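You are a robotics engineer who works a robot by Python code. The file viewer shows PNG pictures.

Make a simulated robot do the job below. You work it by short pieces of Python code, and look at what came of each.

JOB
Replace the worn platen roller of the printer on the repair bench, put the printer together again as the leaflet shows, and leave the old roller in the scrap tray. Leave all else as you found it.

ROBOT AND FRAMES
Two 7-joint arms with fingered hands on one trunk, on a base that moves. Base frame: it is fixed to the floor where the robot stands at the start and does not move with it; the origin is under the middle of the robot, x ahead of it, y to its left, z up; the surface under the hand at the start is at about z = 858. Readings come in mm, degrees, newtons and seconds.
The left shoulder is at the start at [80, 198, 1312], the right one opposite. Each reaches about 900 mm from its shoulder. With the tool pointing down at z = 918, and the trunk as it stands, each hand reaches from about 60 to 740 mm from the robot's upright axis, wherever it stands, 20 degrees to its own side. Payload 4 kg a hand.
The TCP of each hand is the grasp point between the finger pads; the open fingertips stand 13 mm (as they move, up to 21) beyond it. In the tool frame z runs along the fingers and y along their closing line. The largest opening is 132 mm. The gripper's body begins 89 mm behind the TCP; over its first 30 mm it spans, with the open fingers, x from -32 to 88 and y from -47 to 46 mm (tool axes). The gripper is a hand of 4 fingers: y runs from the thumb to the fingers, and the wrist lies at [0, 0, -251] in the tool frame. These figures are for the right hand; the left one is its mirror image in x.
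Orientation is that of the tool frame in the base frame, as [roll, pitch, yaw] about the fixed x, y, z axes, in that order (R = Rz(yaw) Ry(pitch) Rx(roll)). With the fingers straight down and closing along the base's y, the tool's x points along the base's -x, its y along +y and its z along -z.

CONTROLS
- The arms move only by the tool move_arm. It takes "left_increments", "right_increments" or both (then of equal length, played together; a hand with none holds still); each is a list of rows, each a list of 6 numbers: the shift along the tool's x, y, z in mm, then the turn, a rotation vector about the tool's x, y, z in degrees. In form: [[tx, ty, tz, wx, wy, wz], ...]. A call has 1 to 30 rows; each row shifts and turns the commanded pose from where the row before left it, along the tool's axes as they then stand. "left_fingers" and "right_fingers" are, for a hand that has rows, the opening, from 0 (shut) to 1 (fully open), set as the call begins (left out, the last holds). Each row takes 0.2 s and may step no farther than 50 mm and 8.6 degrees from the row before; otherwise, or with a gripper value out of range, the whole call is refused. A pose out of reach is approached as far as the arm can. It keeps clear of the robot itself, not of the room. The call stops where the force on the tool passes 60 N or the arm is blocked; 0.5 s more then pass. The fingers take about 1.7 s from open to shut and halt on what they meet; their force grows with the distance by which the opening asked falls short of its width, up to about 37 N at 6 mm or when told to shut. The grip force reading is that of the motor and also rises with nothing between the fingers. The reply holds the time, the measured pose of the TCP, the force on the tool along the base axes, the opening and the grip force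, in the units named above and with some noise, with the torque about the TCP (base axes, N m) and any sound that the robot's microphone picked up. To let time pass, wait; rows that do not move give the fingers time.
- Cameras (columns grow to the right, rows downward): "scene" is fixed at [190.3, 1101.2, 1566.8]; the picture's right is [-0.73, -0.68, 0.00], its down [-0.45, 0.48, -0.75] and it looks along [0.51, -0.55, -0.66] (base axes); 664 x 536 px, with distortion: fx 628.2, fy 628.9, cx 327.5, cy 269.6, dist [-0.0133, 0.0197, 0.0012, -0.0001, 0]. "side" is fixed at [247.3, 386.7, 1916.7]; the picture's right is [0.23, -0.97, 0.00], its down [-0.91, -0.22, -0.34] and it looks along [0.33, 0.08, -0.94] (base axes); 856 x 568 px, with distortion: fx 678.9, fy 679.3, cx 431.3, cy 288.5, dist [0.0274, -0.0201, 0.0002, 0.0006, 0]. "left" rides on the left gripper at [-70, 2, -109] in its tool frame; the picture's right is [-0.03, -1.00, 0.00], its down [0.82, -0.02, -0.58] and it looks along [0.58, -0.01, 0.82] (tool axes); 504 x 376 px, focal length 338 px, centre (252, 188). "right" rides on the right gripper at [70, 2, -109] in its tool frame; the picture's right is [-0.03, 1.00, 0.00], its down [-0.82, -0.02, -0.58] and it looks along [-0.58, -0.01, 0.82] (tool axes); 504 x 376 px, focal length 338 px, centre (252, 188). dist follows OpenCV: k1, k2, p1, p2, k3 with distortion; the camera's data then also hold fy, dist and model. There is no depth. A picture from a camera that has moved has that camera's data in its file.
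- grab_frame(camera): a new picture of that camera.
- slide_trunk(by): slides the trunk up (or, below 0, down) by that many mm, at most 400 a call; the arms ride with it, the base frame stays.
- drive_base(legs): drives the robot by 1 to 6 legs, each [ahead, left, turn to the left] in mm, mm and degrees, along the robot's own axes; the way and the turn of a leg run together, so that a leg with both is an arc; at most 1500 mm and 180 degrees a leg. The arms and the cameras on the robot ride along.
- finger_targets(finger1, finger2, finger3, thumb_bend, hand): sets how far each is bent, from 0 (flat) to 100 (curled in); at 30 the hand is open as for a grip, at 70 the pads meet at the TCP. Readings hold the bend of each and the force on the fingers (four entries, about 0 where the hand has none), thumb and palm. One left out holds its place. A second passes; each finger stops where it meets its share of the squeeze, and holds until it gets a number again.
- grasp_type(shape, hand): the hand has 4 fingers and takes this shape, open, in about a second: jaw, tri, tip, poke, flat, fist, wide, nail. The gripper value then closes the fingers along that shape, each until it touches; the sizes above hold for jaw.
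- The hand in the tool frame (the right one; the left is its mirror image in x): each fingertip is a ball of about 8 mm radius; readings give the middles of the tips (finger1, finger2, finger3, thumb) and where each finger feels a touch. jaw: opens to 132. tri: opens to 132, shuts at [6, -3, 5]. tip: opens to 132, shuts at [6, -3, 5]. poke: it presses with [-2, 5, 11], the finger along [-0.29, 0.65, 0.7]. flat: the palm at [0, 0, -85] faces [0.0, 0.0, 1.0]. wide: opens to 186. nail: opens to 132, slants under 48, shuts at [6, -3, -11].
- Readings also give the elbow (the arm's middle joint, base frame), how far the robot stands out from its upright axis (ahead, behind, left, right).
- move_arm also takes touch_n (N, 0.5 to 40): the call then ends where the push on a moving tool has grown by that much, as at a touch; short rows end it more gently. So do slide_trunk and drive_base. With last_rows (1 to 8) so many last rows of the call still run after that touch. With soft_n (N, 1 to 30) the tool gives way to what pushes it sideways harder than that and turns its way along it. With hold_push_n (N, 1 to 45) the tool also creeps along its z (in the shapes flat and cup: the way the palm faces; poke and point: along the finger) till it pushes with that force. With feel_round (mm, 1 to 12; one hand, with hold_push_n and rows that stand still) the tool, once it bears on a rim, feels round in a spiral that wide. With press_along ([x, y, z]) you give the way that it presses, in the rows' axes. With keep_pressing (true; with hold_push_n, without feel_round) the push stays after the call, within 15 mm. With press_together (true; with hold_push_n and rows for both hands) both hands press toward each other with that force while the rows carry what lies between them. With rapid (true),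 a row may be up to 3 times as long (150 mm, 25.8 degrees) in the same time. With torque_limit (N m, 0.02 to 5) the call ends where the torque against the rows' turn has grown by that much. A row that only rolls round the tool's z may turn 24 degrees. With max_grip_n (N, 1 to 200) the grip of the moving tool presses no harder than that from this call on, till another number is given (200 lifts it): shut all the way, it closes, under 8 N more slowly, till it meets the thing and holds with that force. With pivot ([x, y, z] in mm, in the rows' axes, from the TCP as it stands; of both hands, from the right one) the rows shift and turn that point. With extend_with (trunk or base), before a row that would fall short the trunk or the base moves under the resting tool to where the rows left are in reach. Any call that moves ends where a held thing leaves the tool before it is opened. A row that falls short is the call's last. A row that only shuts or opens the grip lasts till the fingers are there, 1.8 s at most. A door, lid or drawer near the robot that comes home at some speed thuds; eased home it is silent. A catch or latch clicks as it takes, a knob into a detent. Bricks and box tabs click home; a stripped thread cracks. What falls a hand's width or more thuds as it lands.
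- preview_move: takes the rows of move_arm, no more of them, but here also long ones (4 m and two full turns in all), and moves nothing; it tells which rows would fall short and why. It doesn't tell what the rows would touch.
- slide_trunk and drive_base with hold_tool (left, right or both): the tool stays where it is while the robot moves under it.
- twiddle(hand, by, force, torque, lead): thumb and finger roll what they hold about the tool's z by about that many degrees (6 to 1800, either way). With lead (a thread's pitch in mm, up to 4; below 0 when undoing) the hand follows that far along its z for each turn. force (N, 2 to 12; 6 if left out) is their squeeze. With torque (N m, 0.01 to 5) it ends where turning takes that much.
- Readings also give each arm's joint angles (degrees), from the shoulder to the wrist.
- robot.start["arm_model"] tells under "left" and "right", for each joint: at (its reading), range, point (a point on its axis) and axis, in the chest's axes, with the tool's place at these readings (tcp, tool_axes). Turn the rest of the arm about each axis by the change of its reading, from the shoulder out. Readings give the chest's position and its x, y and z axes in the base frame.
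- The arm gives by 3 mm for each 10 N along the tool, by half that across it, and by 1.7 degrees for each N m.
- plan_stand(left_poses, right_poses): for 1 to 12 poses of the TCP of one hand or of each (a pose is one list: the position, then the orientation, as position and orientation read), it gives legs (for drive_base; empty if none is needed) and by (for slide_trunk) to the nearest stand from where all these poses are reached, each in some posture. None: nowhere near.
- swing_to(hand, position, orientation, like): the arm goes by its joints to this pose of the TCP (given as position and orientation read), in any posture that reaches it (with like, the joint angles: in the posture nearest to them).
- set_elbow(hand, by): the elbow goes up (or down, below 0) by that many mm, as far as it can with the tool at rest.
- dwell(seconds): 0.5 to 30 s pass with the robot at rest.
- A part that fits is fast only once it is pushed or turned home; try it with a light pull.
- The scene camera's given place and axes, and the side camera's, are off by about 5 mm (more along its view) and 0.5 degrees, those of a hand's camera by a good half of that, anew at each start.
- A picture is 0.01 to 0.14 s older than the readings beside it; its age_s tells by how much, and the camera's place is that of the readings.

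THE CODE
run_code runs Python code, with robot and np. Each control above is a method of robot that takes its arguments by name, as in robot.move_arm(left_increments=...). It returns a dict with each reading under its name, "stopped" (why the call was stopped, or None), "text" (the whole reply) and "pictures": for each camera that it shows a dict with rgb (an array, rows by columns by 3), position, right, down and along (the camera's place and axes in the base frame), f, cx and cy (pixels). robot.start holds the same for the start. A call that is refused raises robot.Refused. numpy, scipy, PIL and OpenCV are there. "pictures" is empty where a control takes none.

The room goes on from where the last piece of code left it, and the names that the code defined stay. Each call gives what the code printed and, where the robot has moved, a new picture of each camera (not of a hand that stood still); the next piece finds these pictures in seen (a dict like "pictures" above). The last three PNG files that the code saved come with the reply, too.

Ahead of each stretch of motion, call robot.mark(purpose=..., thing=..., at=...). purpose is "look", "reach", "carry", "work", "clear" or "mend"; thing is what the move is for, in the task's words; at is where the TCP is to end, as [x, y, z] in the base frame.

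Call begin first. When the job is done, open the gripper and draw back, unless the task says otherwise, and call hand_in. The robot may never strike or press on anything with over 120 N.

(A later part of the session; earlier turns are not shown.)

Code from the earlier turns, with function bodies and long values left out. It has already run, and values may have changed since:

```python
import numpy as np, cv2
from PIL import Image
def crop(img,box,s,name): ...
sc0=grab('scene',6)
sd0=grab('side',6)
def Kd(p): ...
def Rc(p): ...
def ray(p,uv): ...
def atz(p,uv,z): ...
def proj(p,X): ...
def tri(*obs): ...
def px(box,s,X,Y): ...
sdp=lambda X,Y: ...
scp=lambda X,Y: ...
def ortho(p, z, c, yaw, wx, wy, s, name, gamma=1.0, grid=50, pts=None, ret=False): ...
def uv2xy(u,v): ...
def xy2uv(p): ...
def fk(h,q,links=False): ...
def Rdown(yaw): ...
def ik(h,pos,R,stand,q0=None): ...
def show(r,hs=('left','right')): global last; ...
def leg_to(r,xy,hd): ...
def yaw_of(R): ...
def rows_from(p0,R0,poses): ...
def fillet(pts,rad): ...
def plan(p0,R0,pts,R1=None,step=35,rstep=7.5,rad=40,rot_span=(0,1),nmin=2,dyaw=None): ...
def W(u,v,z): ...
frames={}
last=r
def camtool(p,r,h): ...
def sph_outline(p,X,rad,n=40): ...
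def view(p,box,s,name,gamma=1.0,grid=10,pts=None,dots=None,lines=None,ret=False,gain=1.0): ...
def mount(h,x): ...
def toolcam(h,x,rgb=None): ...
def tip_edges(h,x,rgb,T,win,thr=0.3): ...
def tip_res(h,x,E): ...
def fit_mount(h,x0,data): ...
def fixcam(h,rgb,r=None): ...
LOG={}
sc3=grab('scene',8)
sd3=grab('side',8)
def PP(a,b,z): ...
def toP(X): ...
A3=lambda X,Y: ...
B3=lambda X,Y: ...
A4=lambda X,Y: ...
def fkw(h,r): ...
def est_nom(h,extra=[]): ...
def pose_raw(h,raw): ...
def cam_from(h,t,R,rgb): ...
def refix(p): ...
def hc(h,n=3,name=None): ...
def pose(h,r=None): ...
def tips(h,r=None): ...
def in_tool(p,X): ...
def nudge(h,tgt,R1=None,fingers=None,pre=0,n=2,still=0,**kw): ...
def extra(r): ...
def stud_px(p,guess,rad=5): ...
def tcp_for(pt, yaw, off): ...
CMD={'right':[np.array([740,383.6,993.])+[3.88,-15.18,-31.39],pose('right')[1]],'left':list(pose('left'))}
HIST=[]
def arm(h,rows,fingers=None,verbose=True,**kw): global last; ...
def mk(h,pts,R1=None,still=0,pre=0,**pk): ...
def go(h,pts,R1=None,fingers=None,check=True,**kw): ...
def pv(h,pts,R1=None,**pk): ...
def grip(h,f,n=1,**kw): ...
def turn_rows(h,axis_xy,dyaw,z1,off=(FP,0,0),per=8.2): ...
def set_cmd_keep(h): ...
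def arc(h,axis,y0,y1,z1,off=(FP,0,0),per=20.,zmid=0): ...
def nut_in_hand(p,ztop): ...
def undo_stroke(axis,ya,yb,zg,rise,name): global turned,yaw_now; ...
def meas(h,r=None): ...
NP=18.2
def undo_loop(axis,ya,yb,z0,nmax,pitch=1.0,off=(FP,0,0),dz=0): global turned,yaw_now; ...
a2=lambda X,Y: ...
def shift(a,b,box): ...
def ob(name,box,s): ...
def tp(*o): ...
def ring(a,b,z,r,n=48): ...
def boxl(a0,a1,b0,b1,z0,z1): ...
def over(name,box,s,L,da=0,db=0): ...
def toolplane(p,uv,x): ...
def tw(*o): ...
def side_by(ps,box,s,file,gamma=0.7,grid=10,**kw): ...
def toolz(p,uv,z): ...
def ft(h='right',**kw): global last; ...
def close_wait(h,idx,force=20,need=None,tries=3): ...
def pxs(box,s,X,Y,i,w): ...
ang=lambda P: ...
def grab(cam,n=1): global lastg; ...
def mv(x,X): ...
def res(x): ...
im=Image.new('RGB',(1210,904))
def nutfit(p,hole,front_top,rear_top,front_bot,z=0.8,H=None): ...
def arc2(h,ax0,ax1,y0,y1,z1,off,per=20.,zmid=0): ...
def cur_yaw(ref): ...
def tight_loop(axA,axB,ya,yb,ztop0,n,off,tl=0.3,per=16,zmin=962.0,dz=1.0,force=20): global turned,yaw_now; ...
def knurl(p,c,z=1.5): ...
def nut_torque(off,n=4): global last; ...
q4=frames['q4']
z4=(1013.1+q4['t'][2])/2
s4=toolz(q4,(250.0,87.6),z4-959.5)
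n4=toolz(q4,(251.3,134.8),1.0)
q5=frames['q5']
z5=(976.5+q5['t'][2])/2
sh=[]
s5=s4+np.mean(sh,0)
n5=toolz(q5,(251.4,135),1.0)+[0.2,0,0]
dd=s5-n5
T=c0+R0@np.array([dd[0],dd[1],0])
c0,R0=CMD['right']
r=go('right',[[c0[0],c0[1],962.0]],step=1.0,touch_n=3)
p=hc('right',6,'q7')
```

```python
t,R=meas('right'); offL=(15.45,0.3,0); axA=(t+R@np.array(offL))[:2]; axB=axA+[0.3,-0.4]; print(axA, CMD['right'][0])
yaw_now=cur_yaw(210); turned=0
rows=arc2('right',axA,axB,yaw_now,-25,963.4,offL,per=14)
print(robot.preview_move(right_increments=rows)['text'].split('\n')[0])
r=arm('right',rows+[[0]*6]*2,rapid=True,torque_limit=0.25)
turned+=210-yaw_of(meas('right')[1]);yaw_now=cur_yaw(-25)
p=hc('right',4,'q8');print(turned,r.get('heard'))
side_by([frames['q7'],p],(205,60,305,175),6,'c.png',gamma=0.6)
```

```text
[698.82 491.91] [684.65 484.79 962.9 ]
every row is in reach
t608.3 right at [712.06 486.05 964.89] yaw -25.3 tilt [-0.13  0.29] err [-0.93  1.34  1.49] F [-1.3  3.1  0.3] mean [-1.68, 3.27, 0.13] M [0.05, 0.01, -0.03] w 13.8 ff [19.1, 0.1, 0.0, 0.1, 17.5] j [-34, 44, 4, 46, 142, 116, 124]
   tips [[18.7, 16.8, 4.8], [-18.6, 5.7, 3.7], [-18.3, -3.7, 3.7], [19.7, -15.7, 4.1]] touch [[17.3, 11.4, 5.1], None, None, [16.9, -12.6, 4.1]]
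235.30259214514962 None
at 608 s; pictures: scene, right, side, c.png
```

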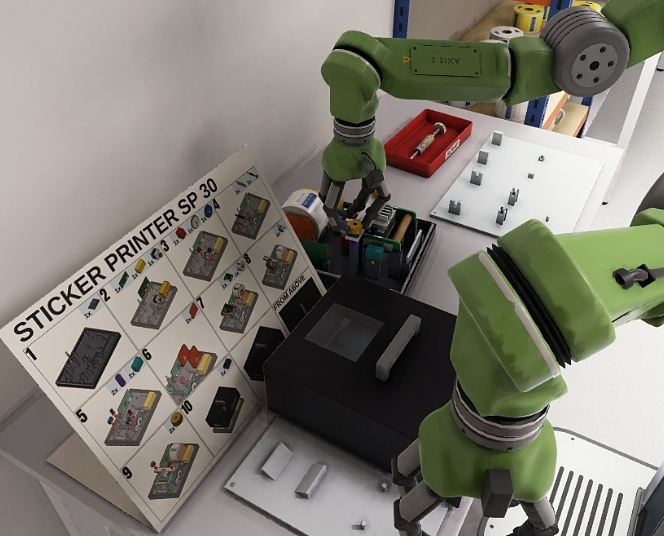

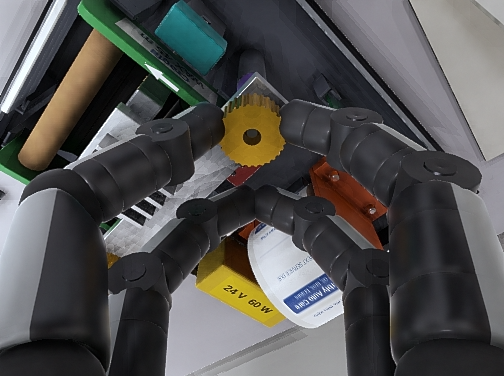

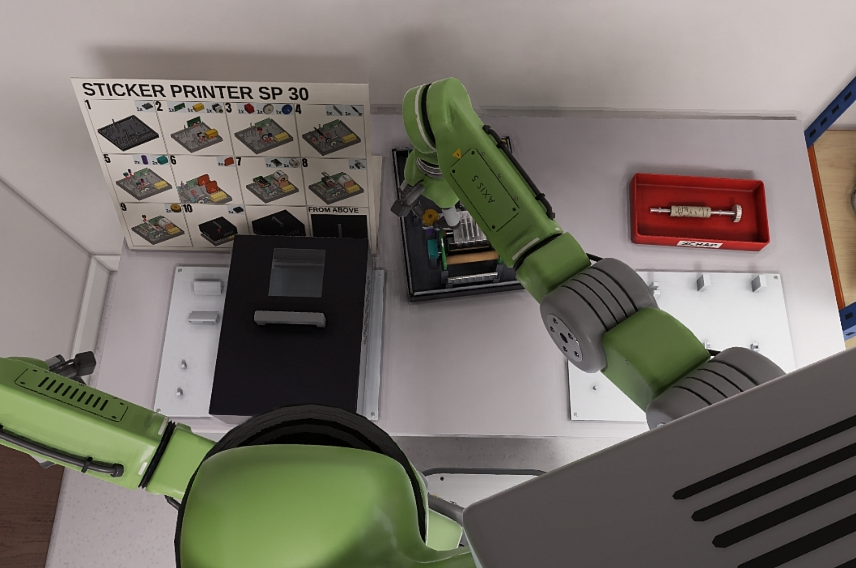

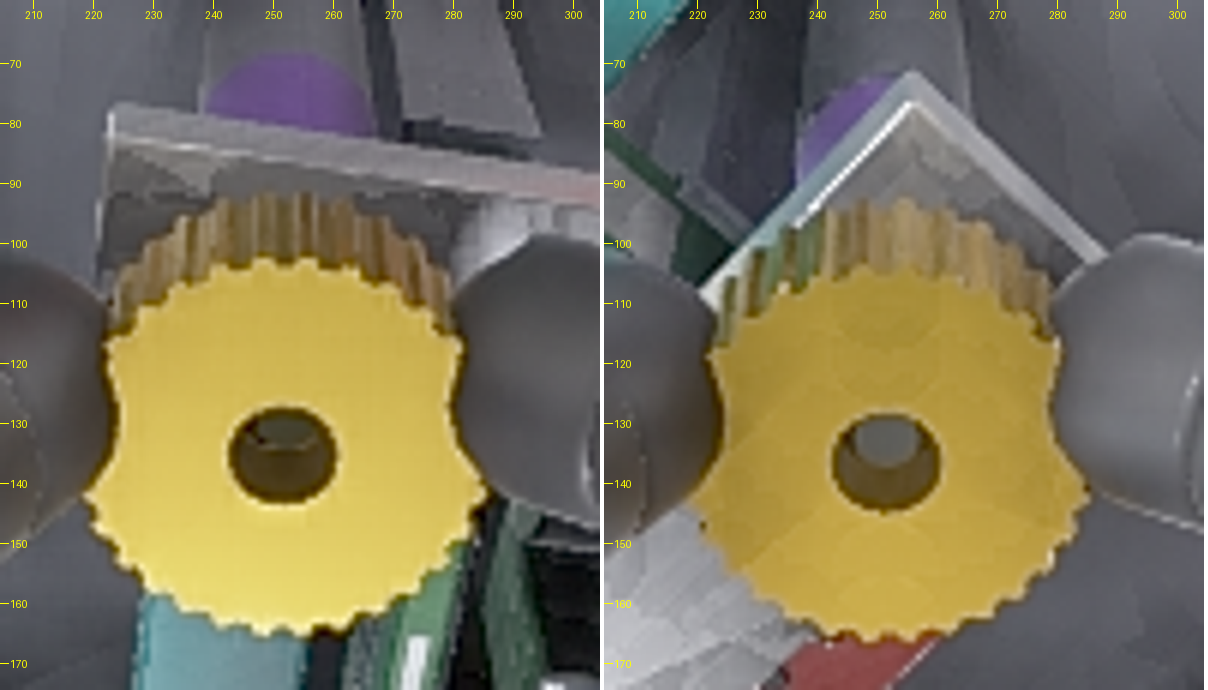

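```python
axA,axB=(698.9,492.1),(698.5,492.8)
ok=tight_loop(axA,axB,210,-25,964.2,4,(NP,0,0),tl=0.25,per=16,dz=0.6)
p=hc('right',4,'q9')
side_by([frames['n7'],p],(205,60,305,175),6,'c.png',gamma=0.6)
```

```text
618.3 turned 470 yaw -25.2 zg 964.1 964.3 -> 962.9 F0 [-0.8, -0.5, 0.2] F1 [0.8, -1.2, 0.3] F [-0.8, -1.33, 0.54] M [0.01, -0.01, 0.06] ff [17.9, 0.0, 0.0, 0.0, 19.9] [[18.7, 12.7, 5.1], None, None, [17.8, -12.1, 5.3]] None None
627.7 turned 705 yaw -24.9 zg 963.5 963.7 -> 963.7 F0 [0.2, -0.3, 0.0] F1 [-0.5, 0.0, -0.2] F [-1.09, 0.74, 0.27] M [0.04, -0.02, 0.02] ff [19.9, 0.1, 0.0, 0.0, 18.1] [[18.1, 12.5, 4.7], None, None, [18.8, -12.1, 4.6]] None None
637.7 turned 940 yaw -25.1 zg 962.8 961.6 -> 961.0 F0 [-0.1, -0.2, 0.4] F1 [-0.4, 0.8, 0.5] F [1.06, 1.61, 0.12] M [0.0, -0.06, 0.04] ff [19.3, 0.0, 0.0, 0.0, 17.9] [[17.9, 11.6, 3.9], None, None, [19.0, -12.3, 4.0]] None None
647.3 turned 1175 yaw -25.3 zg 962.2 961.7 -> 961.2 F0 [-0.3, 0.7, 0.1] F1 [-0.5, 1.0, 0.2] F [0.73, -2.83, -0.14] M [-0.04, -0.03, 0.08] ff [17.3, 0.0, 0.0, 0.0, 19.7] [[18.1, 12.6, 5.2], None, None, [18.7, -12.0, 5.0]] None None
at 647 s; pictures: scene, right, side, c.png
```

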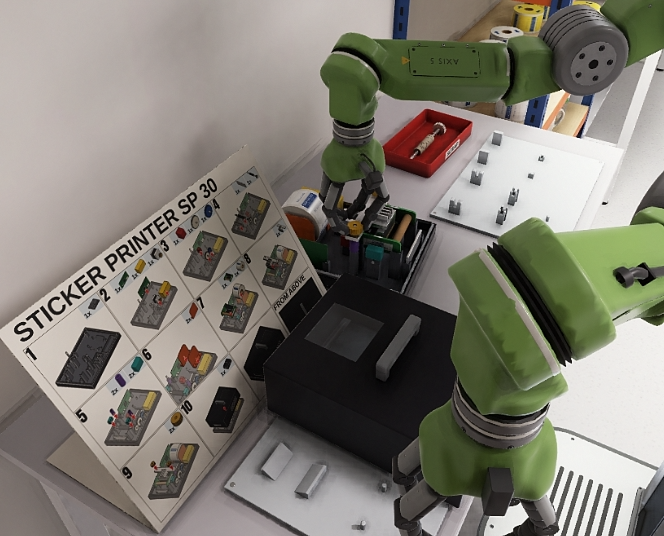

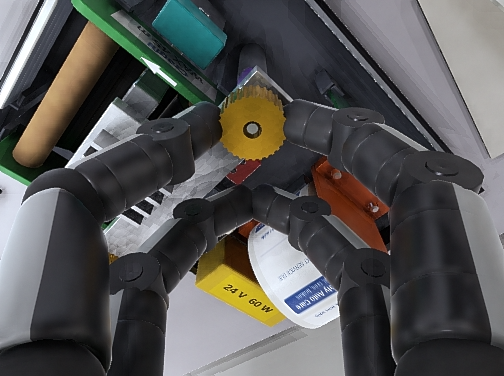

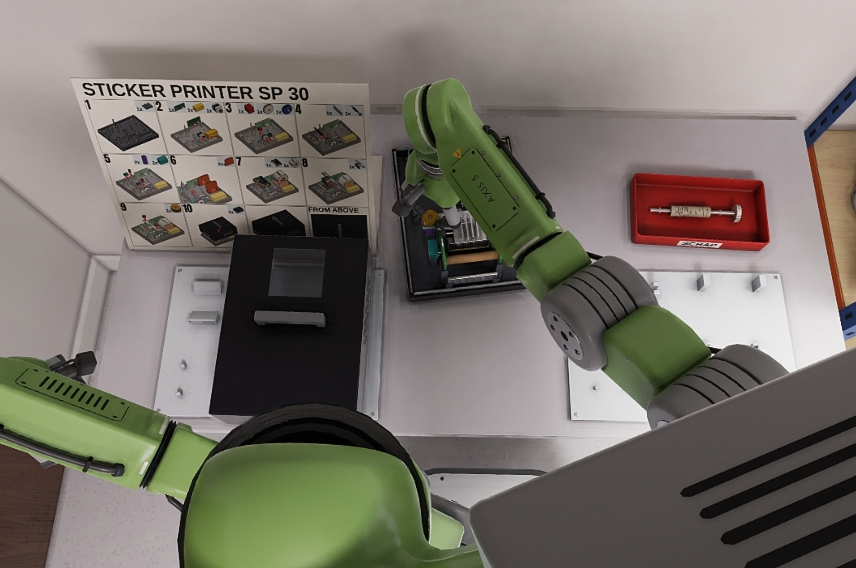

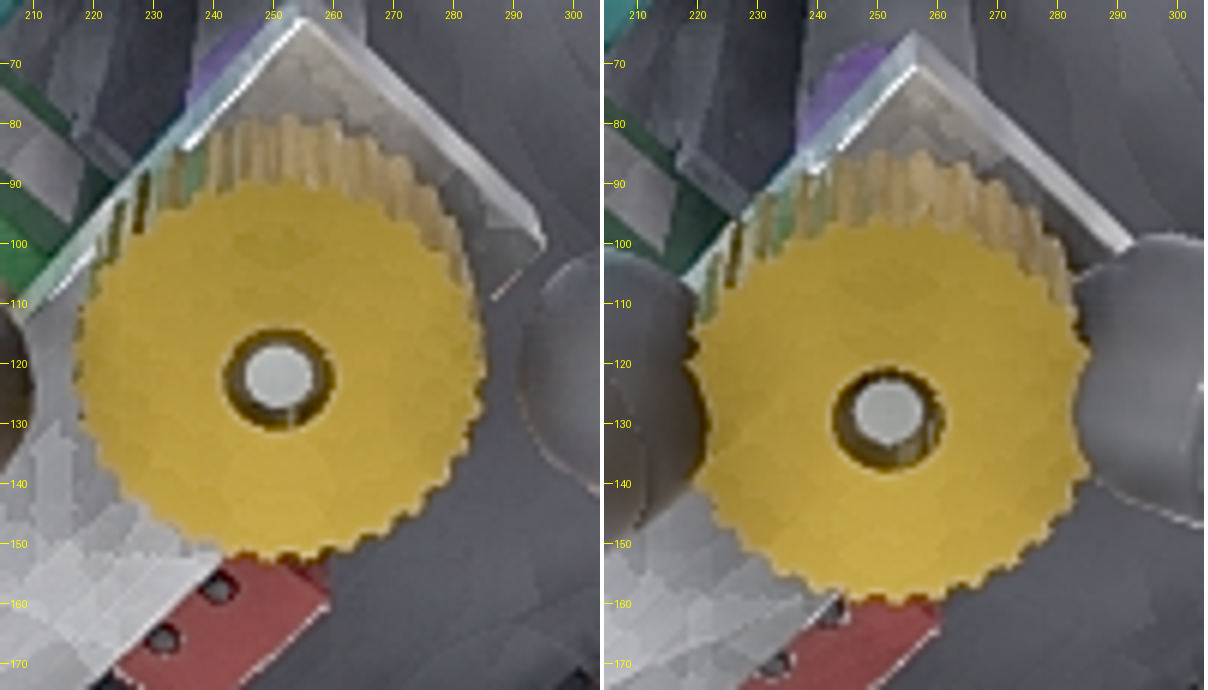

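```python
ok=tight_loop(axA,axB,210,-25,964.2,1,(NP,0,0),tl=0.24,per=14,dz=0.6,zmin=962.4)
if ok: ok=tight_loop(axA,axB,210,-25,964.2,1,(NP,0,0),tl=0.24,per=10,dz=0.6,zmin=962.4,force=26)
r=last;F=np.array(r.get('right_mean force',r['right_wrist_force']));print(r['right_moment'][2]-np.cross(meas('right')[1]@np.array([0.0182,0,0]),F)[2])
p=hc('right',6,'q10')
side_by([frames['n7'],p],(205,60,305,175),6,'c.png',gamma=0.6)
```

```text
657.6 turned 1410 yaw -25.1 zg 962.4 962.7 -> 962.3 F0 [-1.5, -0.8, -0.3] F1 [-0.4, -0.1, 0.3] F [-0.81, -2.06, 1.26] M [-0.02, 0.08, 0.15] ff [18.1, 0.0, 0.1, 0.1, 20.0] [[17.8, 11.6, 3.9], None, None, [18.5, -12.7, 4.1]] None None
666.4 turned 1478 yaw 142.6 zg 962.4 961.9 -> 961.0 F0 [-0.5, 0.1, -0.6] F1 [2.1, 1.5, 0.0] F [1.9, 0.1, -0.4] M [-0.02, 0.05, 0.15] ff [24.4, 0.1, 0.0, 0.1, 25.2] [[18.0, 13.2, 4.2], None, None, [17.5, -12.3, 4.0]] stopped in row 8 (right hand): the torque grew by the amount asked; the commanded pose is now the measured one None
0.1275531521288677
at 666 s; pictures: scene, right, side, c.png
```

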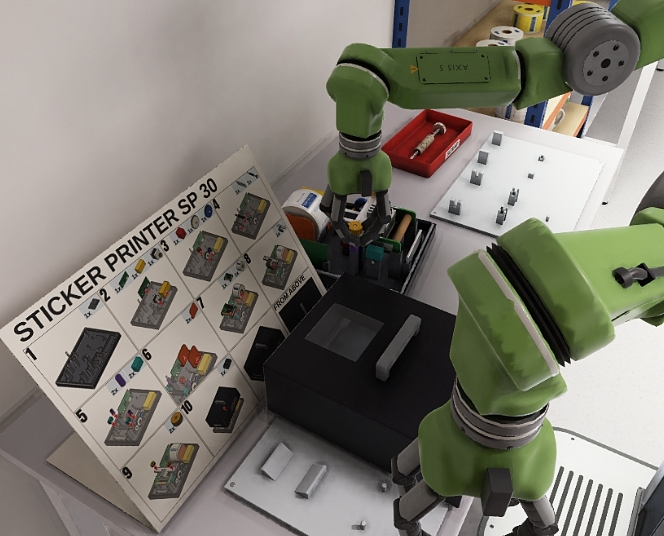

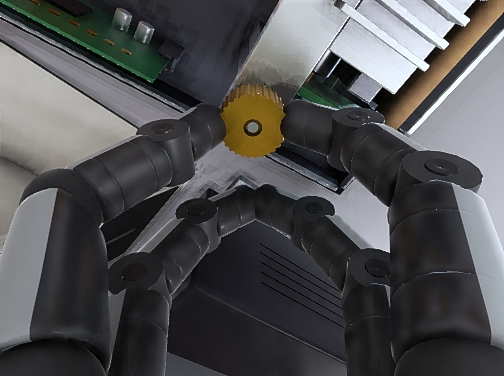

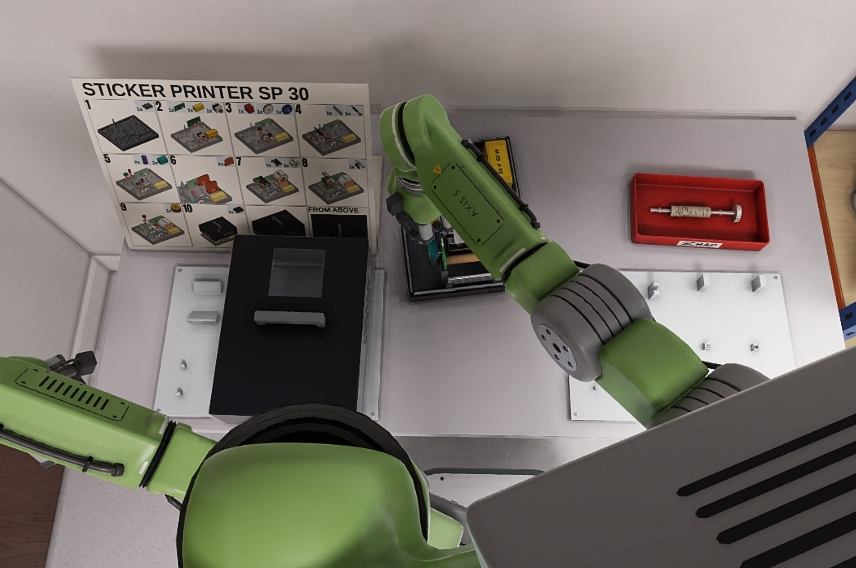

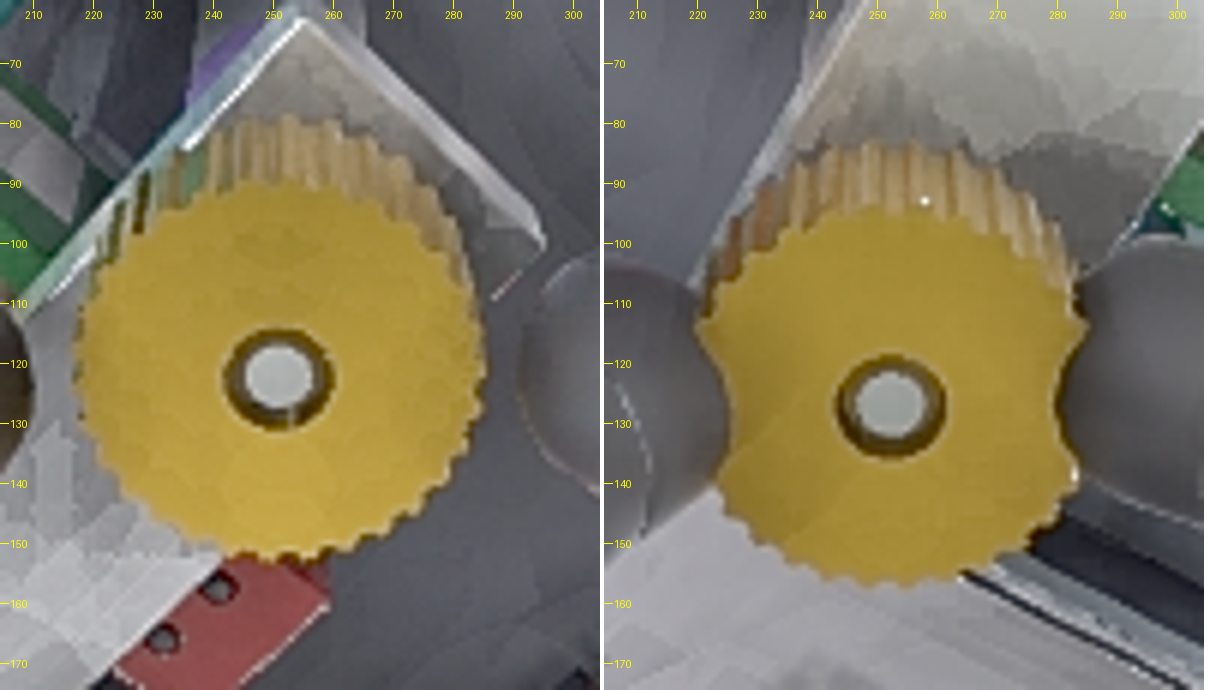

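```python
r=arm('right',[[0,0,0,0,0,1.75]]*4+[[0]*6]*3,pivot=[18.0,0,0],torque_limit=0.2)
F=np.array(r.get('right_mean force',r['right_wrist_force']));print(r['right_moment'][2]-np.cross(meas('right')[1]@np.array([0.018,0,0]),F)[2],r.get('heard'))
p=hc('right',4,'q11');print(knurl(frames['q10'],(252.4,127.3)),knurl(p,(252.4,127.3)))
```

```text
t669.0 right at [686.31 506.12 962.26] yaw 135.8 tilt [-0.01  0.04] err [-0.28 -0.25  0.76] F [ 1.4 -0.5 -4.2] mean [1.93, -0.12, -4.0] M [0.01, 0.08, 0.3] w 13.7 ff [24.4, 0.0, 0.0, 0.1, 25.2] j [-38, 39, 17, 37, 143, 113, -32]
   tips [[18.5, 17.1, 4.7], [-18.3, 4.8, 3.9], [-17.5, -3.5, 4.4], [19.3, -16.0, 3.2]] touch [[18.4, 13.6, 5.6], None, None, [19.0, -11.8, 4.0]]
0.27732756060742797 None
[(27, np.float64(-4.5)), (28, np.float64(-1.6))] [(28, np.float64(-0.3)), (28, np.float64(-0.1))]
at 669 s; pictures: scene, right, side
```

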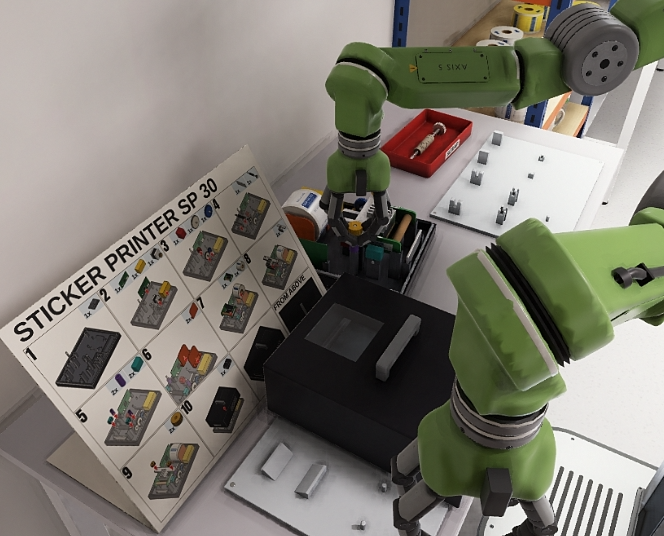

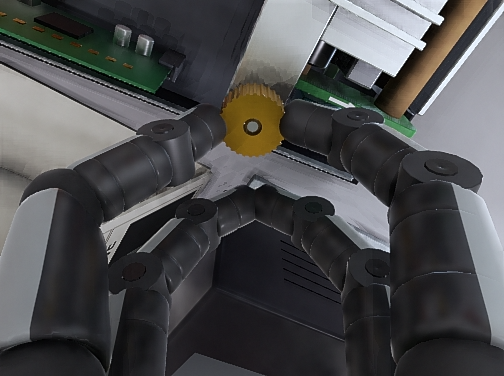

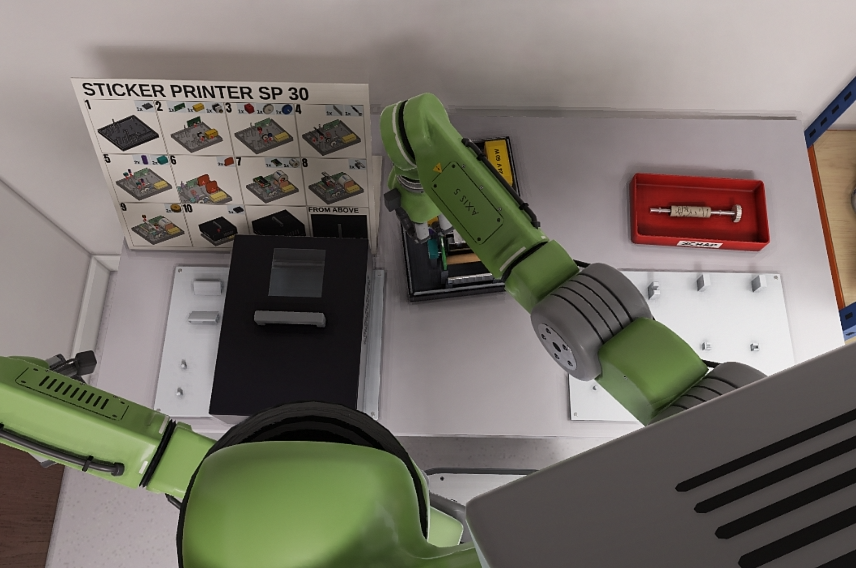

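```python
p0=CMD['right'][0].copy()
Tp=W(70,-300,1010)
robot.mark(purpose='clear',thing='left thumb nut',at=[float(x) for x in Tp])
r=grip('right',0.25,n=3)
hc('right',8,'q12')
r=go('right',[[p0[0],p0[1],992]],step=16)
r=go('right',[[p0[0]+10,p0[1]-40,1015],Tp],Rdown(110.3),fingers=0.85,step=34,rad=30)
p=hc('right',6,'v1')
sd10=grab('side',8);sc10=grab('scene',8)
side_by([sc3,sc10],(275,175,445,300),3.5,'a.png',gamma=0.7)
side_by([sd3,sd10],(385,130,545,305),3.7,'b.png',gamma=0.7)
view(p,(0,0,504,376),2.4,'c.png',gamma=0.7,grid=20)
```

```text
t671.6 right at [684.7 504.6 968. ] yaw 135.4 tilt [-0.02 -0.08] err [-1.9  -1.77  6.5 ] F [-0.5 -0.2  1.5] mean [0.16, -0.37, -0.15] M [0.0, 0.01, 0.04] w 33.8 ff [0.0, 0.0, 0.0, 0.0, 0.1] j [-38, 39, 17, 37, 142, 114, -32]
t672.5 right at [687.3  507.55 991.03] yaw 135.3 tilt [ 0.01 -0.01] err [ 0.71  1.17 -0.97] F [0.  0.  0.3] mean None M [0.02, 0.01, -0.04] w 33.8 ff [0.0, 0.1, 0.0, 0.0, 0.1] j [-38, 39, 20, 37, 140, 118, -35]
t676.7 right at [ 785.2   153.11 1007.38] yaw 110.3 tilt [ 0.11 -0.17] err [ 1.93  0.84 -2.62] F [ 0.  -0.4 -0.4] mean None M [-0.02, 0.0, -0.02] w 112.7 ff [0.1, 0.0, 0.0, 0.0, 0.1] j [2, 5, 49, 55, 127, 139, -63]
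at 677 s; pictures: scene, right, left, side, a.png, b.png, c.png
```

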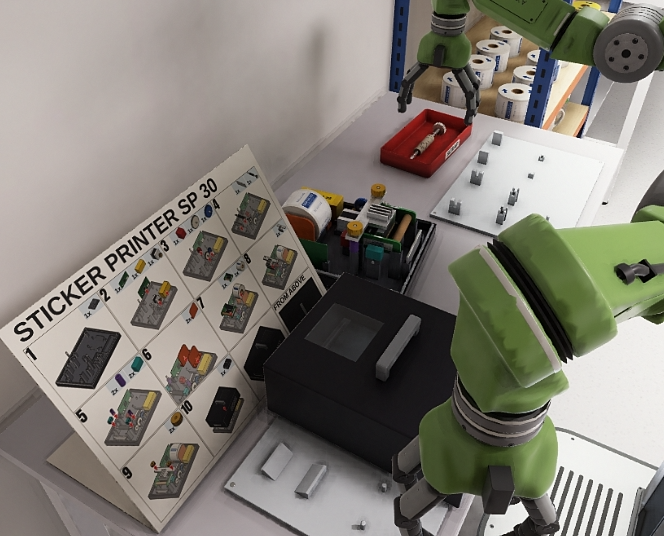

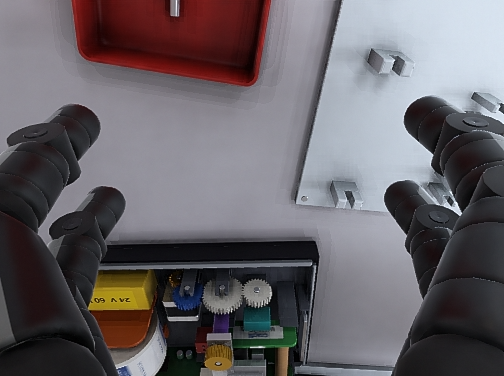

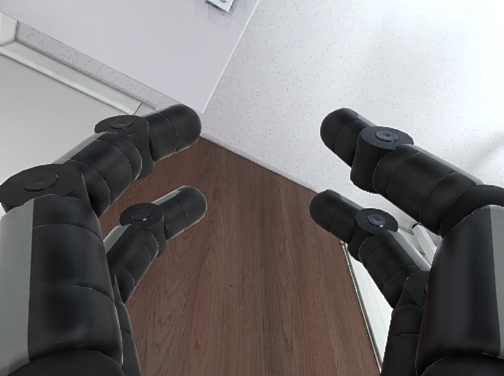

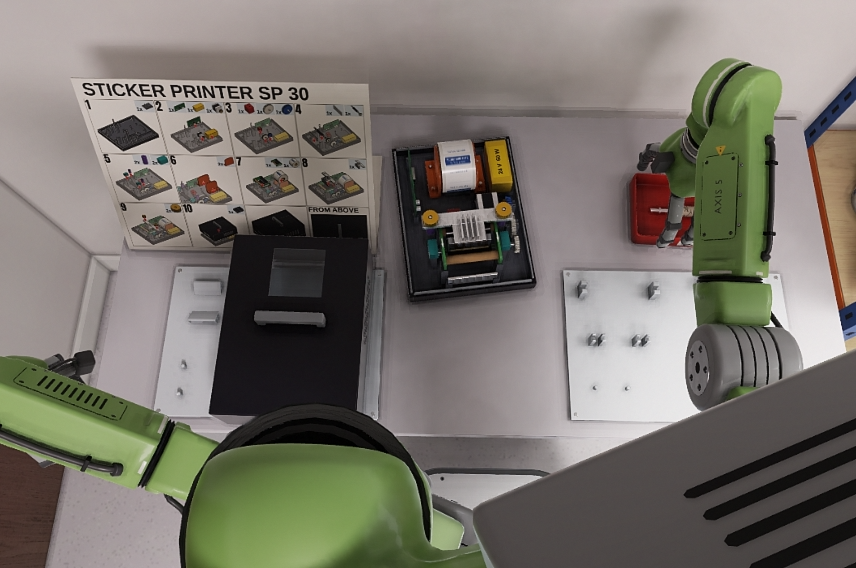

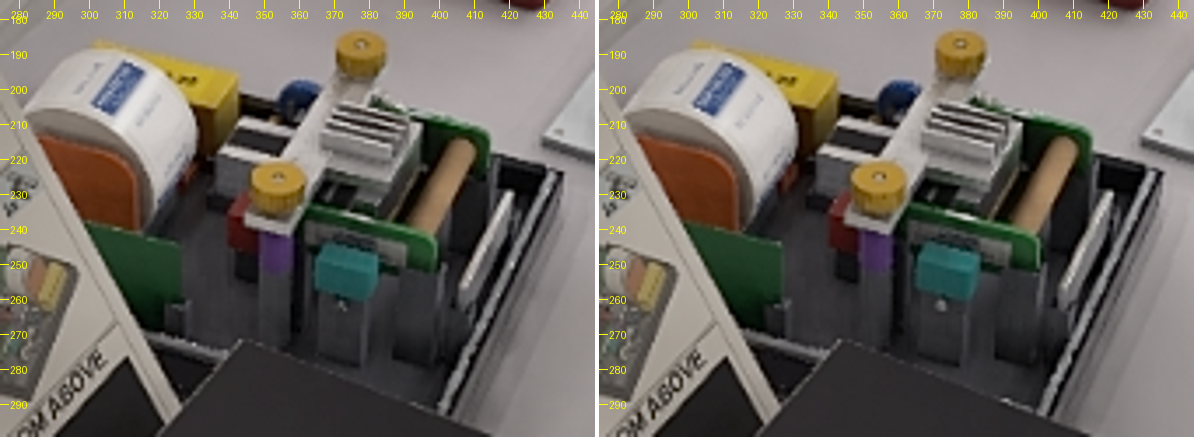

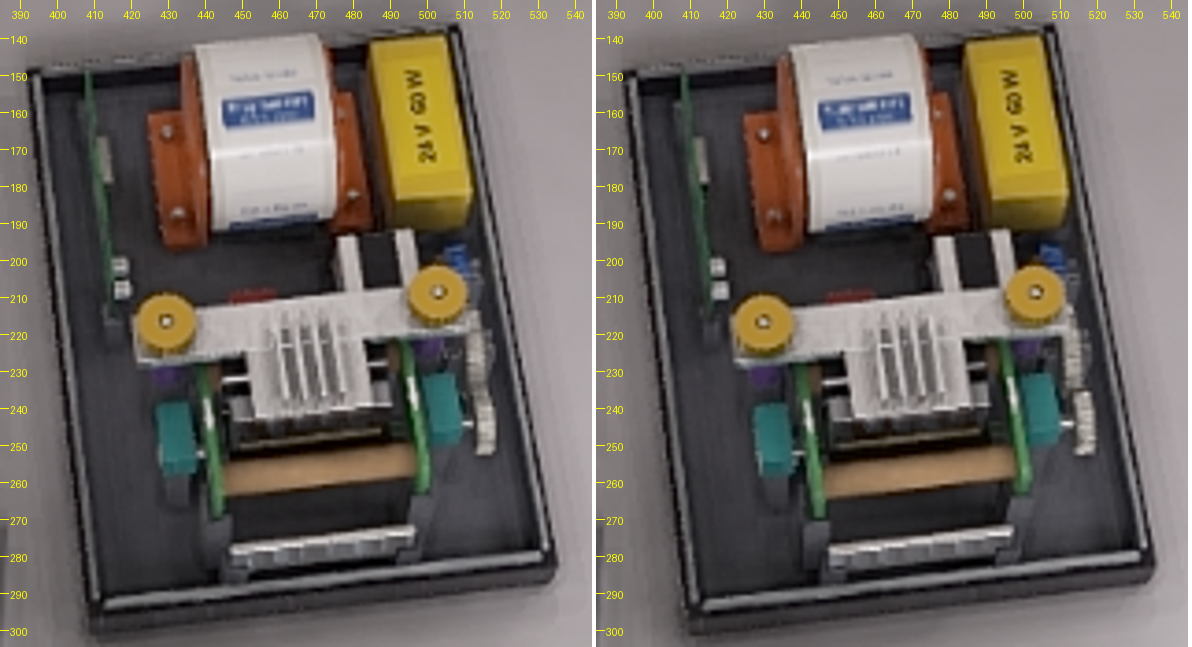

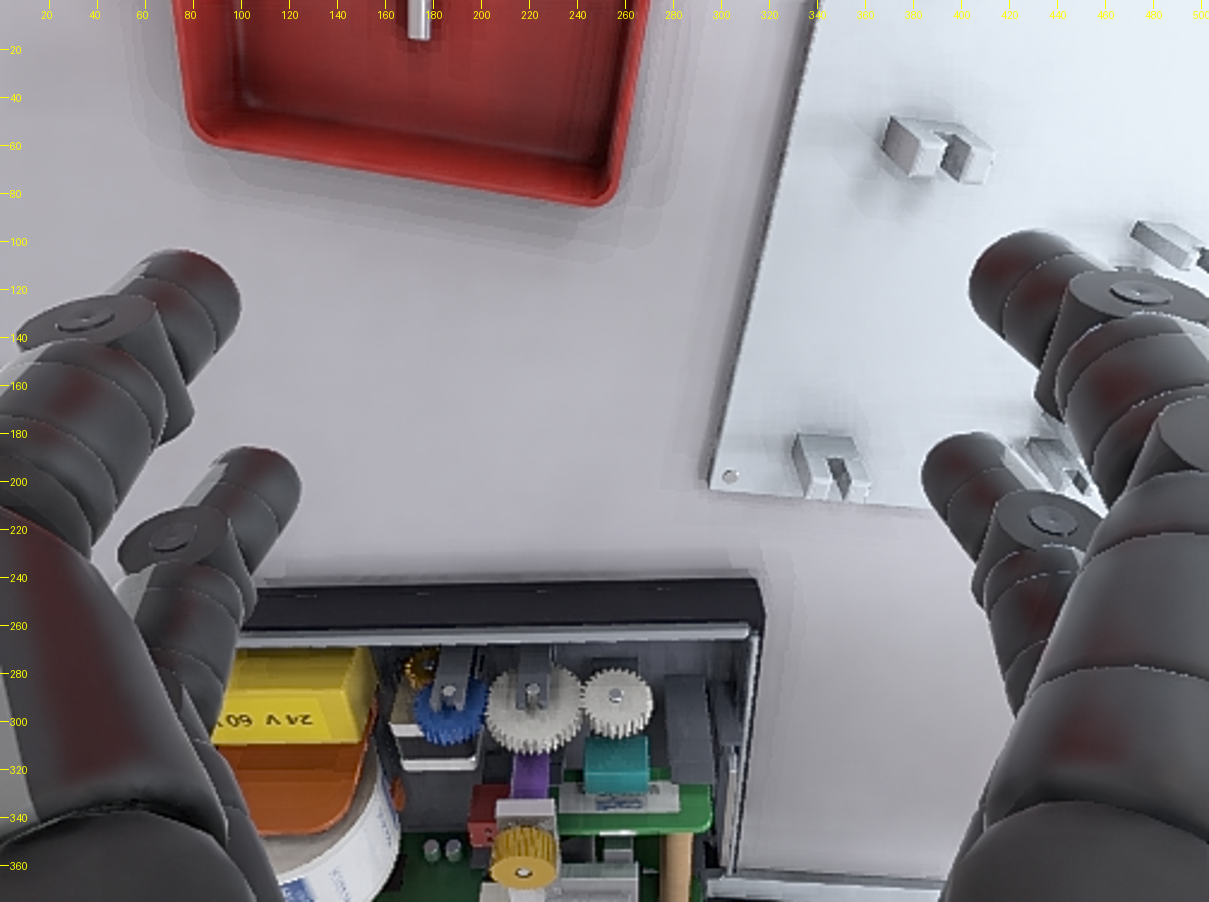

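```python
CMD['left']=list(meas('left'));print(CMD['left'][0],yaw_of(CMD['left'][1]),last['left_joint angles'],last['left_width'],last['chest position'])
for k in ['cover_home','cover_park','cover_park_open']:
    e=LOG[k];print(k,e[0],yaw_of(e[1]),[ (x[0],yaw_of(x[1])) if isinstance(x,tuple) else x for x in e[2:]])
for k in ['l2','l3','l4','l5','l6','l7']:
    f=frames[k];rd=f['rd'];print(k,rd['clock'],f['t'].round(1),round(yaw_of(f['R']),1),np.degrees(f['R'][:2,2]).round(2),rd['left_width'],rd['left_fingertips'],rd['left_finger forces'],rd['left_wrist_force'],rd.get('left_touch'),rd['left_joint angles'],rd['robot x, y, heading'],rd['chest position'])
im=Image.new('RGB',(1210,904))
for i,k in enumerate(['l3','l4','l5','l7']):
    im.paste(view(frames[k],(0,0,504,376),1.2,'',gamma=0.6,grid=50,ret=True),((i%2)*605,(i//2)*452))
im.save('a.png')
print([(h,t,c.round(0).tolist()) for h,t,c,m in HIST if h=='left'])
```

```text
[ 279.26  847.75 1075.56] -49.839340555302385 [71.4, -20.1, 83.4, 51.5, 115.8, 153.1, 72.0] 43.8 [199.2, 239.5, 1432.5]
cover_home [756.3 453.9 993.8] -69.39982546698621 []
cover_park [486.6 655.  974.1] -77.79965093450404 []
cover_park_open [487.1 654.7 973.7] -77.70000000000002 []
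Traceback (most recent call last):
  File "code171", line 5, in <module>
    f=frames[k];rd=f['rd'];print(k,rd['clock'],f['t'].round(1),round(yaw_of(f['R']),1),np.degrees(f['R'][:2,2]).round(2),rd['left_width'],rd['left_fingertips'],rd['left_finger forces'],rd['left_wrist_force'],rd.get('left_touch'),rd['left_joint angles'],rd['robot x, y, heading'],rd['chest position'])
                   ~^^^^^^
KeyError: 'rd'
at 677 s; pictures: none, as the robot has not moved
```

```python
for k in ['l2','l2f','l3','l4','l5','l6','l7']:
    f=frames[k];rd=f.get('rd')
    if rd is None: print(k,list(f.keys()));continue
    print(k,rd['clock'],f['t'].round(1),round(yaw_of(f['R']),1),np.degrees(f['R'][:2,2]).round(2),rd['left_width'],rd['left_fingertips'],rd['left_finger forces'],rd['left_wrist_force'],rd.get('left_touch'),rd['left_joint angles'],rd['robot x, y, heading'],rd['chest position'])
im=Image.new('RGB',(1210,904))
for i,k in enumerate(['l3','l4','l5','l7']):
    im.paste(view(frames[k],(0,0,504,376),1.2,'',gamma=0.6,grid=50,ret=True),((i%2)*605,(i//2)*452))
im.save('a.png')
print([(h,t,c.round(0).tolist()) for h,t,c,m in HIST if h=='left'])
side_by([sd0,sd10],(370,90,570,320),3,'b.png',gamma=0.6,grid=20)
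side_by([sc0,sc10],(250,130,460,320),2.8,'c.png',gamma=0.6,grid=20)
```

```text
l2 ['position', 'right', 'down', 'along', 'f', 'cx', 'cy', 'age_s', 'rgb']
l2f ['position', 'right', 'down', 'along', 'f', 'cx', 'cy', 'rgb']
Traceback (most recent call last):
  File "code172", line 4, in <module>
    print(k,rd['clock'],f['t'].round(1),round(yaw_of(f['R']),1),np.degrees(f['R'][:2,2]).round(2),rd['left_width'],rd['left_fingertips'],rd['left_finger forces'],rd['left_wrist_force'],rd.get('left_touch'),rd['left_joint angles'],rd['robot x, y, heading'],rd['chest position'])
                        ~^^^^^
KeyError: 't'
at 677 s; pictures: none, as the robot has not moved
```

```python
for k in ['l3','l4','l5','l6','l7']:
    f=frames[k];rd=f.get('rd');print(k,[x for x in f.keys()])
    if rd: print('  ',rd['clock'],rd['left_position'],rd['left_orientation'],rd['left_width'],rd['left_fingertips'],rd['left_finger forces'],rd['left_wrist_force'],rd.get('left_touch'),rd['left_joint angles'],rd['robot x, y, heading'],rd['chest position'])
im=Image.new('RGB',(1210,904))
for i,k in enumerate(['l3','l4','l5','l7']):
    im.paste(view(frames[k],(0,0,504,376),1.2,'',gamma=0.6,grid=50,ret=True),((i%2)*605,(i//2)*452))
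im.save('a.png')
print([(h,t,c.round(0).tolist()) for h,t,c,m in HIST if h=='left'])
side_by([sd0,sd10],(370,90,570,320),3,'b.png',gamma=0.6,grid=20)
side_by([sc0,sc10],(250,130,460,320),2.8,'c.png',gamma=0.6,grid=20)
```

```text
l3 ['position', 'right', 'down', 'along', 'f', 'cx', 'cy', 'rgb', 'raw', 'rd', 'hand']
   16.0 [755.9, 453.6, 995.6] [-179.9, -0.1, 110.6] 44.4 [[-18.1, 29.0, 5.2], [18.1, 29.1, 4.9], [17.6, -28.4, 5.8], [-18.2, -30.0, 5.9]] [0.1, 0.0, 0.0, 0.1, 0.0, 0.0] [-0.1, 0.7, -0.6] None [-11.9, 17.1, 47.2, 39.6, 132.2, 131.0, 152.3] [199.7, 239.1, 12.3] [200.4, 238.3, 1409.5]
l4 ['position', 'right', 'down', 'along', 'f', 'cx', 'cy', 'rgb', 'raw', 'rd', 'hand']
   18.4 [756.3, 453.9, 993.8] [-179.9, -0.1, 110.6] 14.1 [[-17.4, 13.1, 4.2], [17.5, 13.0, 3.6], [17.6, -11.9, 3.8], [-18.4, -11.5, 4.2]] [32.0, 31.8, 31.7, 0.1, 35.2, 0.0] [-3.3, -0.4, -1.8] [[-18.0, 8.1, 4.4], [18.2, 7.9, 4.2], [17.6, -8.3, 3.3], [-17.9, -7.2, 3.6]] [-11.9, 17.0, 47.2, 39.7, 132.3, 130.9, 152.3] [199.7, 239.1, 12.3] [200.3, 238.3, 1409.5]
l5 ['position', 'right', 'down', 'along', 'f', 'cx', 'cy', 'rgb', 'raw', 'rd', 'hand']
   22.7 [756.4, 454.7, 1097.7] [-180.0, -0.1, 110.7] 14.1 [[-17.4, 13.1, 4.2], [17.5, 13.0, 3.6], [17.6, -11.9, 3.8], [-18.4, -11.5, 4.2]] [33.6, 32.3, 31.8, 0.0, 34.0, 0.0] [-0.2, 0.6, -5.2] [[-18.2, 7.7, 3.8], [18.2, 8.6, 4.6], [17.2, -7.3, 4.0], [-17.7, -8.1, 3.3]] [-12.0, 17.6, 62.3, 31.4, 122.2, 144.8, 142.4] [199.7, 239.1, 12.3] [201.7, 239.5, 1426.5]
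l6 ['position', 'right', 'down', 'along', 'f', 'cx', 'cy', 'rgb', 'raw', 'rd', 'hand']
   32.1 [486.6, 655.0, 974.1] [-179.9, -0.2, 102.2] 14.0 [[-17.5, 11.9, 4.2], [17.7, 12.5, 3.9], [17.7, -11.7, 3.5], [-18.4, -11.4, 3.9]] [34.3, 34.7, 34.7, 0.1, 33.8, 0.0] [0.6, 0.4, -2.6] [[-17.7, 7.7, 4.4], [17.9, 8.2, 3.9], [18.5, -8.4, 3.8], [-19.2, -7.3, 3.9]] [26.5, -34.8, 67.7, 76.5, 125.0, 141.0, 98.5] [199.7, 239.1, 12.3] [198.8, 238.7, 1417.3]
l7 ['position', 'right', 'down', 'along', 'f', 'cx', 'cy', 'rgb', 'raw', 'rd', 'hand']
   33.8 [487.1, 654.7, 973.7] [-180.0, 0.1, 102.3] 43.8 [[-18.2, 30.5, 5.2], [18.4, 29.7, 4.9], [18.2, -29.3, 4.4], [-17.1, -29.8, 5.5]] [0.0, 0.1, 0.0, 0.0, 0.0, 0.0] [0.9, 0.0, 0.5] None [26.8, -34.5, 67.4, 76.6, 125.6, 140.9, 98.5] [199.7, 239.1, 12.3] [198.5, 238.1, 1417.3]
[]
at 677 s; pictures: a.png, b.png, c.png
```

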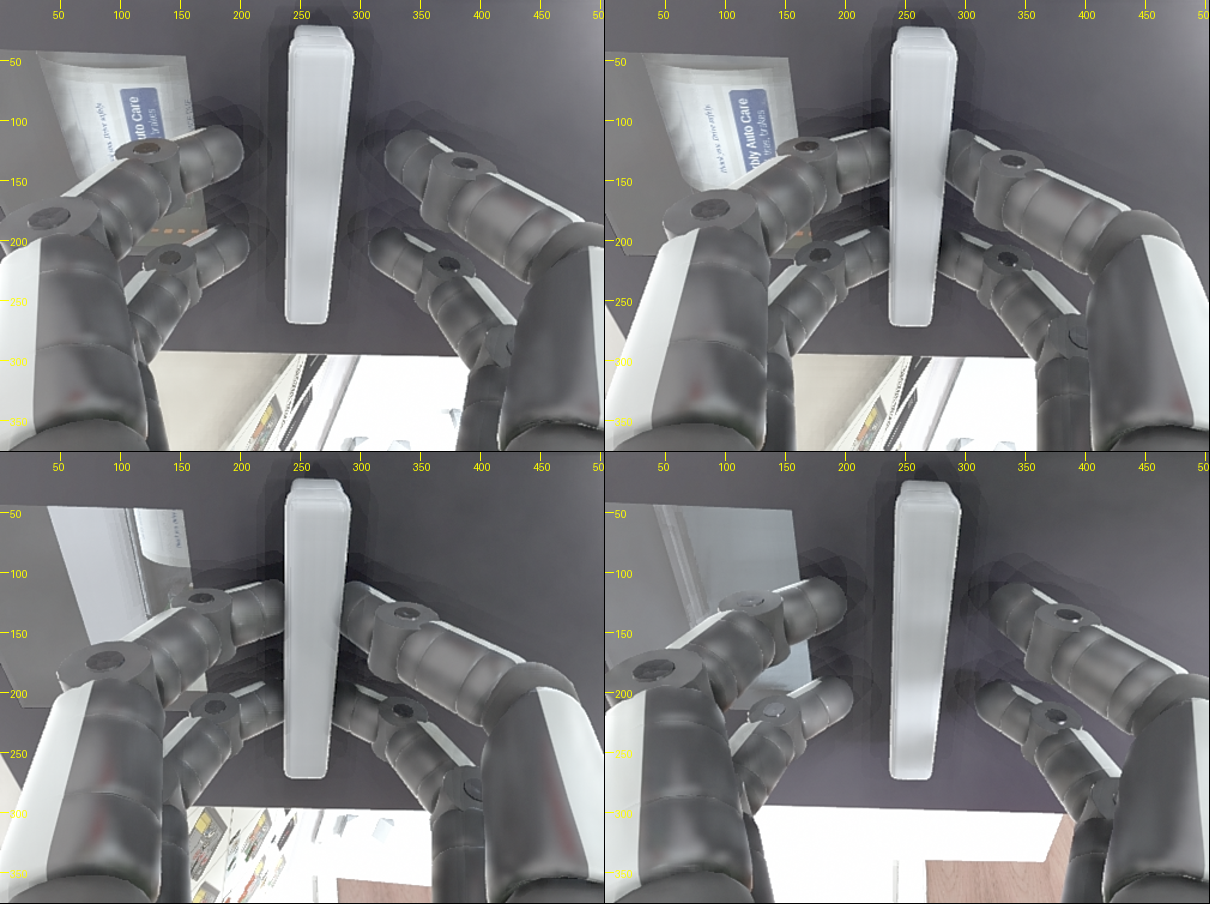

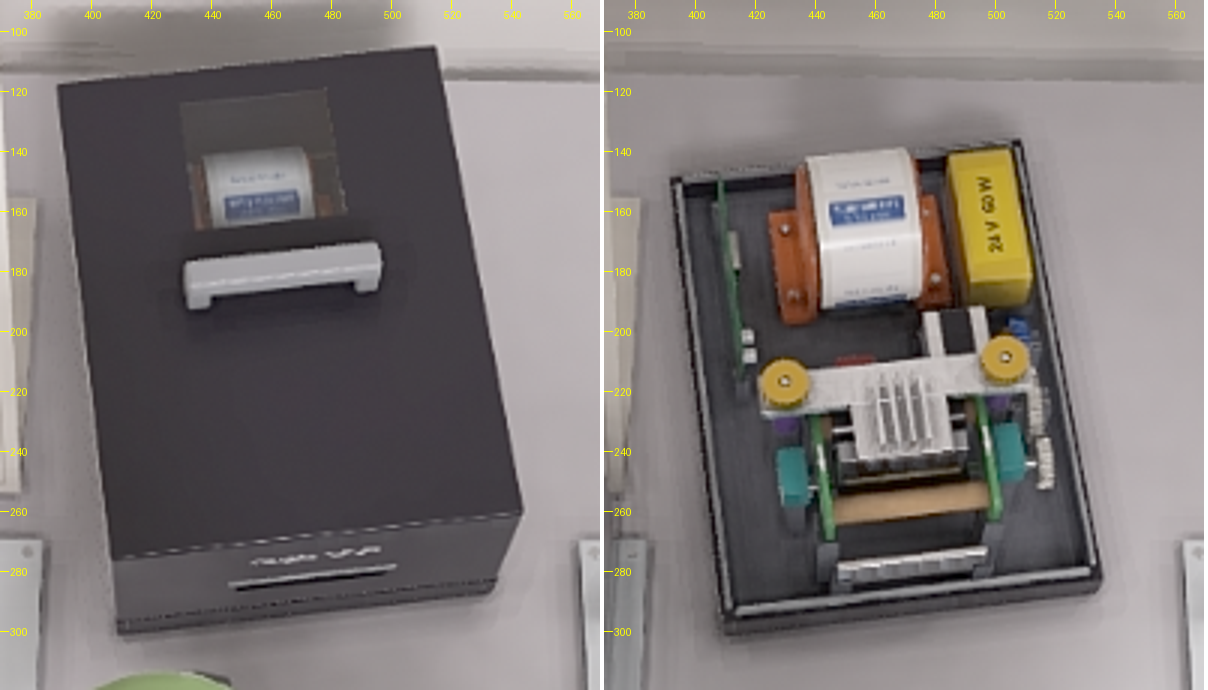

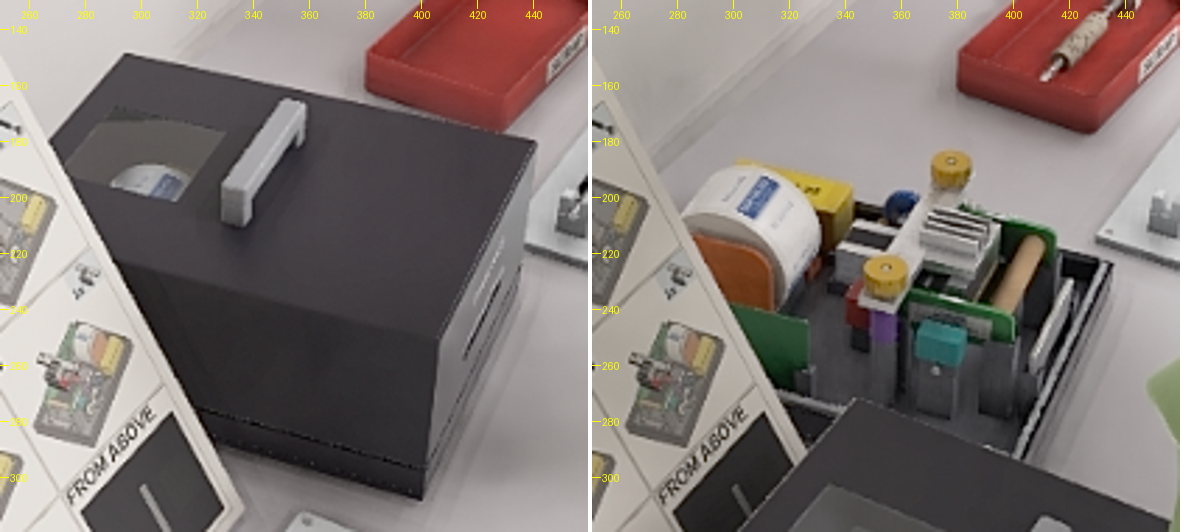

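```python
frames['sd0']=sd0;frames['sc0']=sc0
D0=ob('sd0',(370,90),3);C0=ob('sc0',(250,130),2.8)
for nm,a,b in [('BR',(436,45),(125,53)),('FR',(523,511),(537,141)),('FL',(110,559),(439,338))]:
    X,e=tri(D0(*a),C0(*b));print(nm,X,toP(X),xy2uv(X[:2]),e)
print('BL',toP(atz(*D0(57,85),971)))
print('FL bottom',tp(D0(117,621),C0(424,468)),'FL foot',tp(D0(118,634),C0(423,499)))
for nm,box in [('front L',(400,280,425,305)),('front R',(520,270,542,295)),('back L',(388,143,405,160)),('back R',(498,130,515,146)),('roll',(425,135,485,200))]:
    print(nm,shift(sd3,sd10,box))
for nm,box in [('roll',(285,185,335,235)),('frontR',(420,212,442,240)),('nutL',(343,218,366,240))]:
    print('scene',nm,shift(sc3,sc10,box))
view(sd10,(190,220,400,430),5,'a.png',gamma=0.6,grid=20)
```

```text
BR [920.5 408.7 972.4] [177.8 -98.2 972.4] [259.48 -79.34] [0.1, 0.1]
FR [661.5 313.4 974.8] [-98.2 -97.3 974.8] [ -14.01 -116.33] [0.6, 0.6]
FL [587.  506.9 979.4] [-100.6  110.   979.4] [-44.86  88.71] [0.9, 0.9]
BL [178.2 109.2 971. ]
FL bottom (array([-99.9, 109.5, 884.6]), [1.0, 1.0]) FL foot (array([-100.5,  109.7,  861.4]), [0.0, 0.0])
front L [0.63 0.36]
front R [ 0.55 -0.11]
back L [0.   0.54]
back R [-0.13  0.09]
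roll [0.19 0.44]
scene roll [0.39 0.24]
scene frontR [ 0.13 -0.15]
scene nutL [ 0.31 -0.16]
at 677 s; pictures: a.png
```

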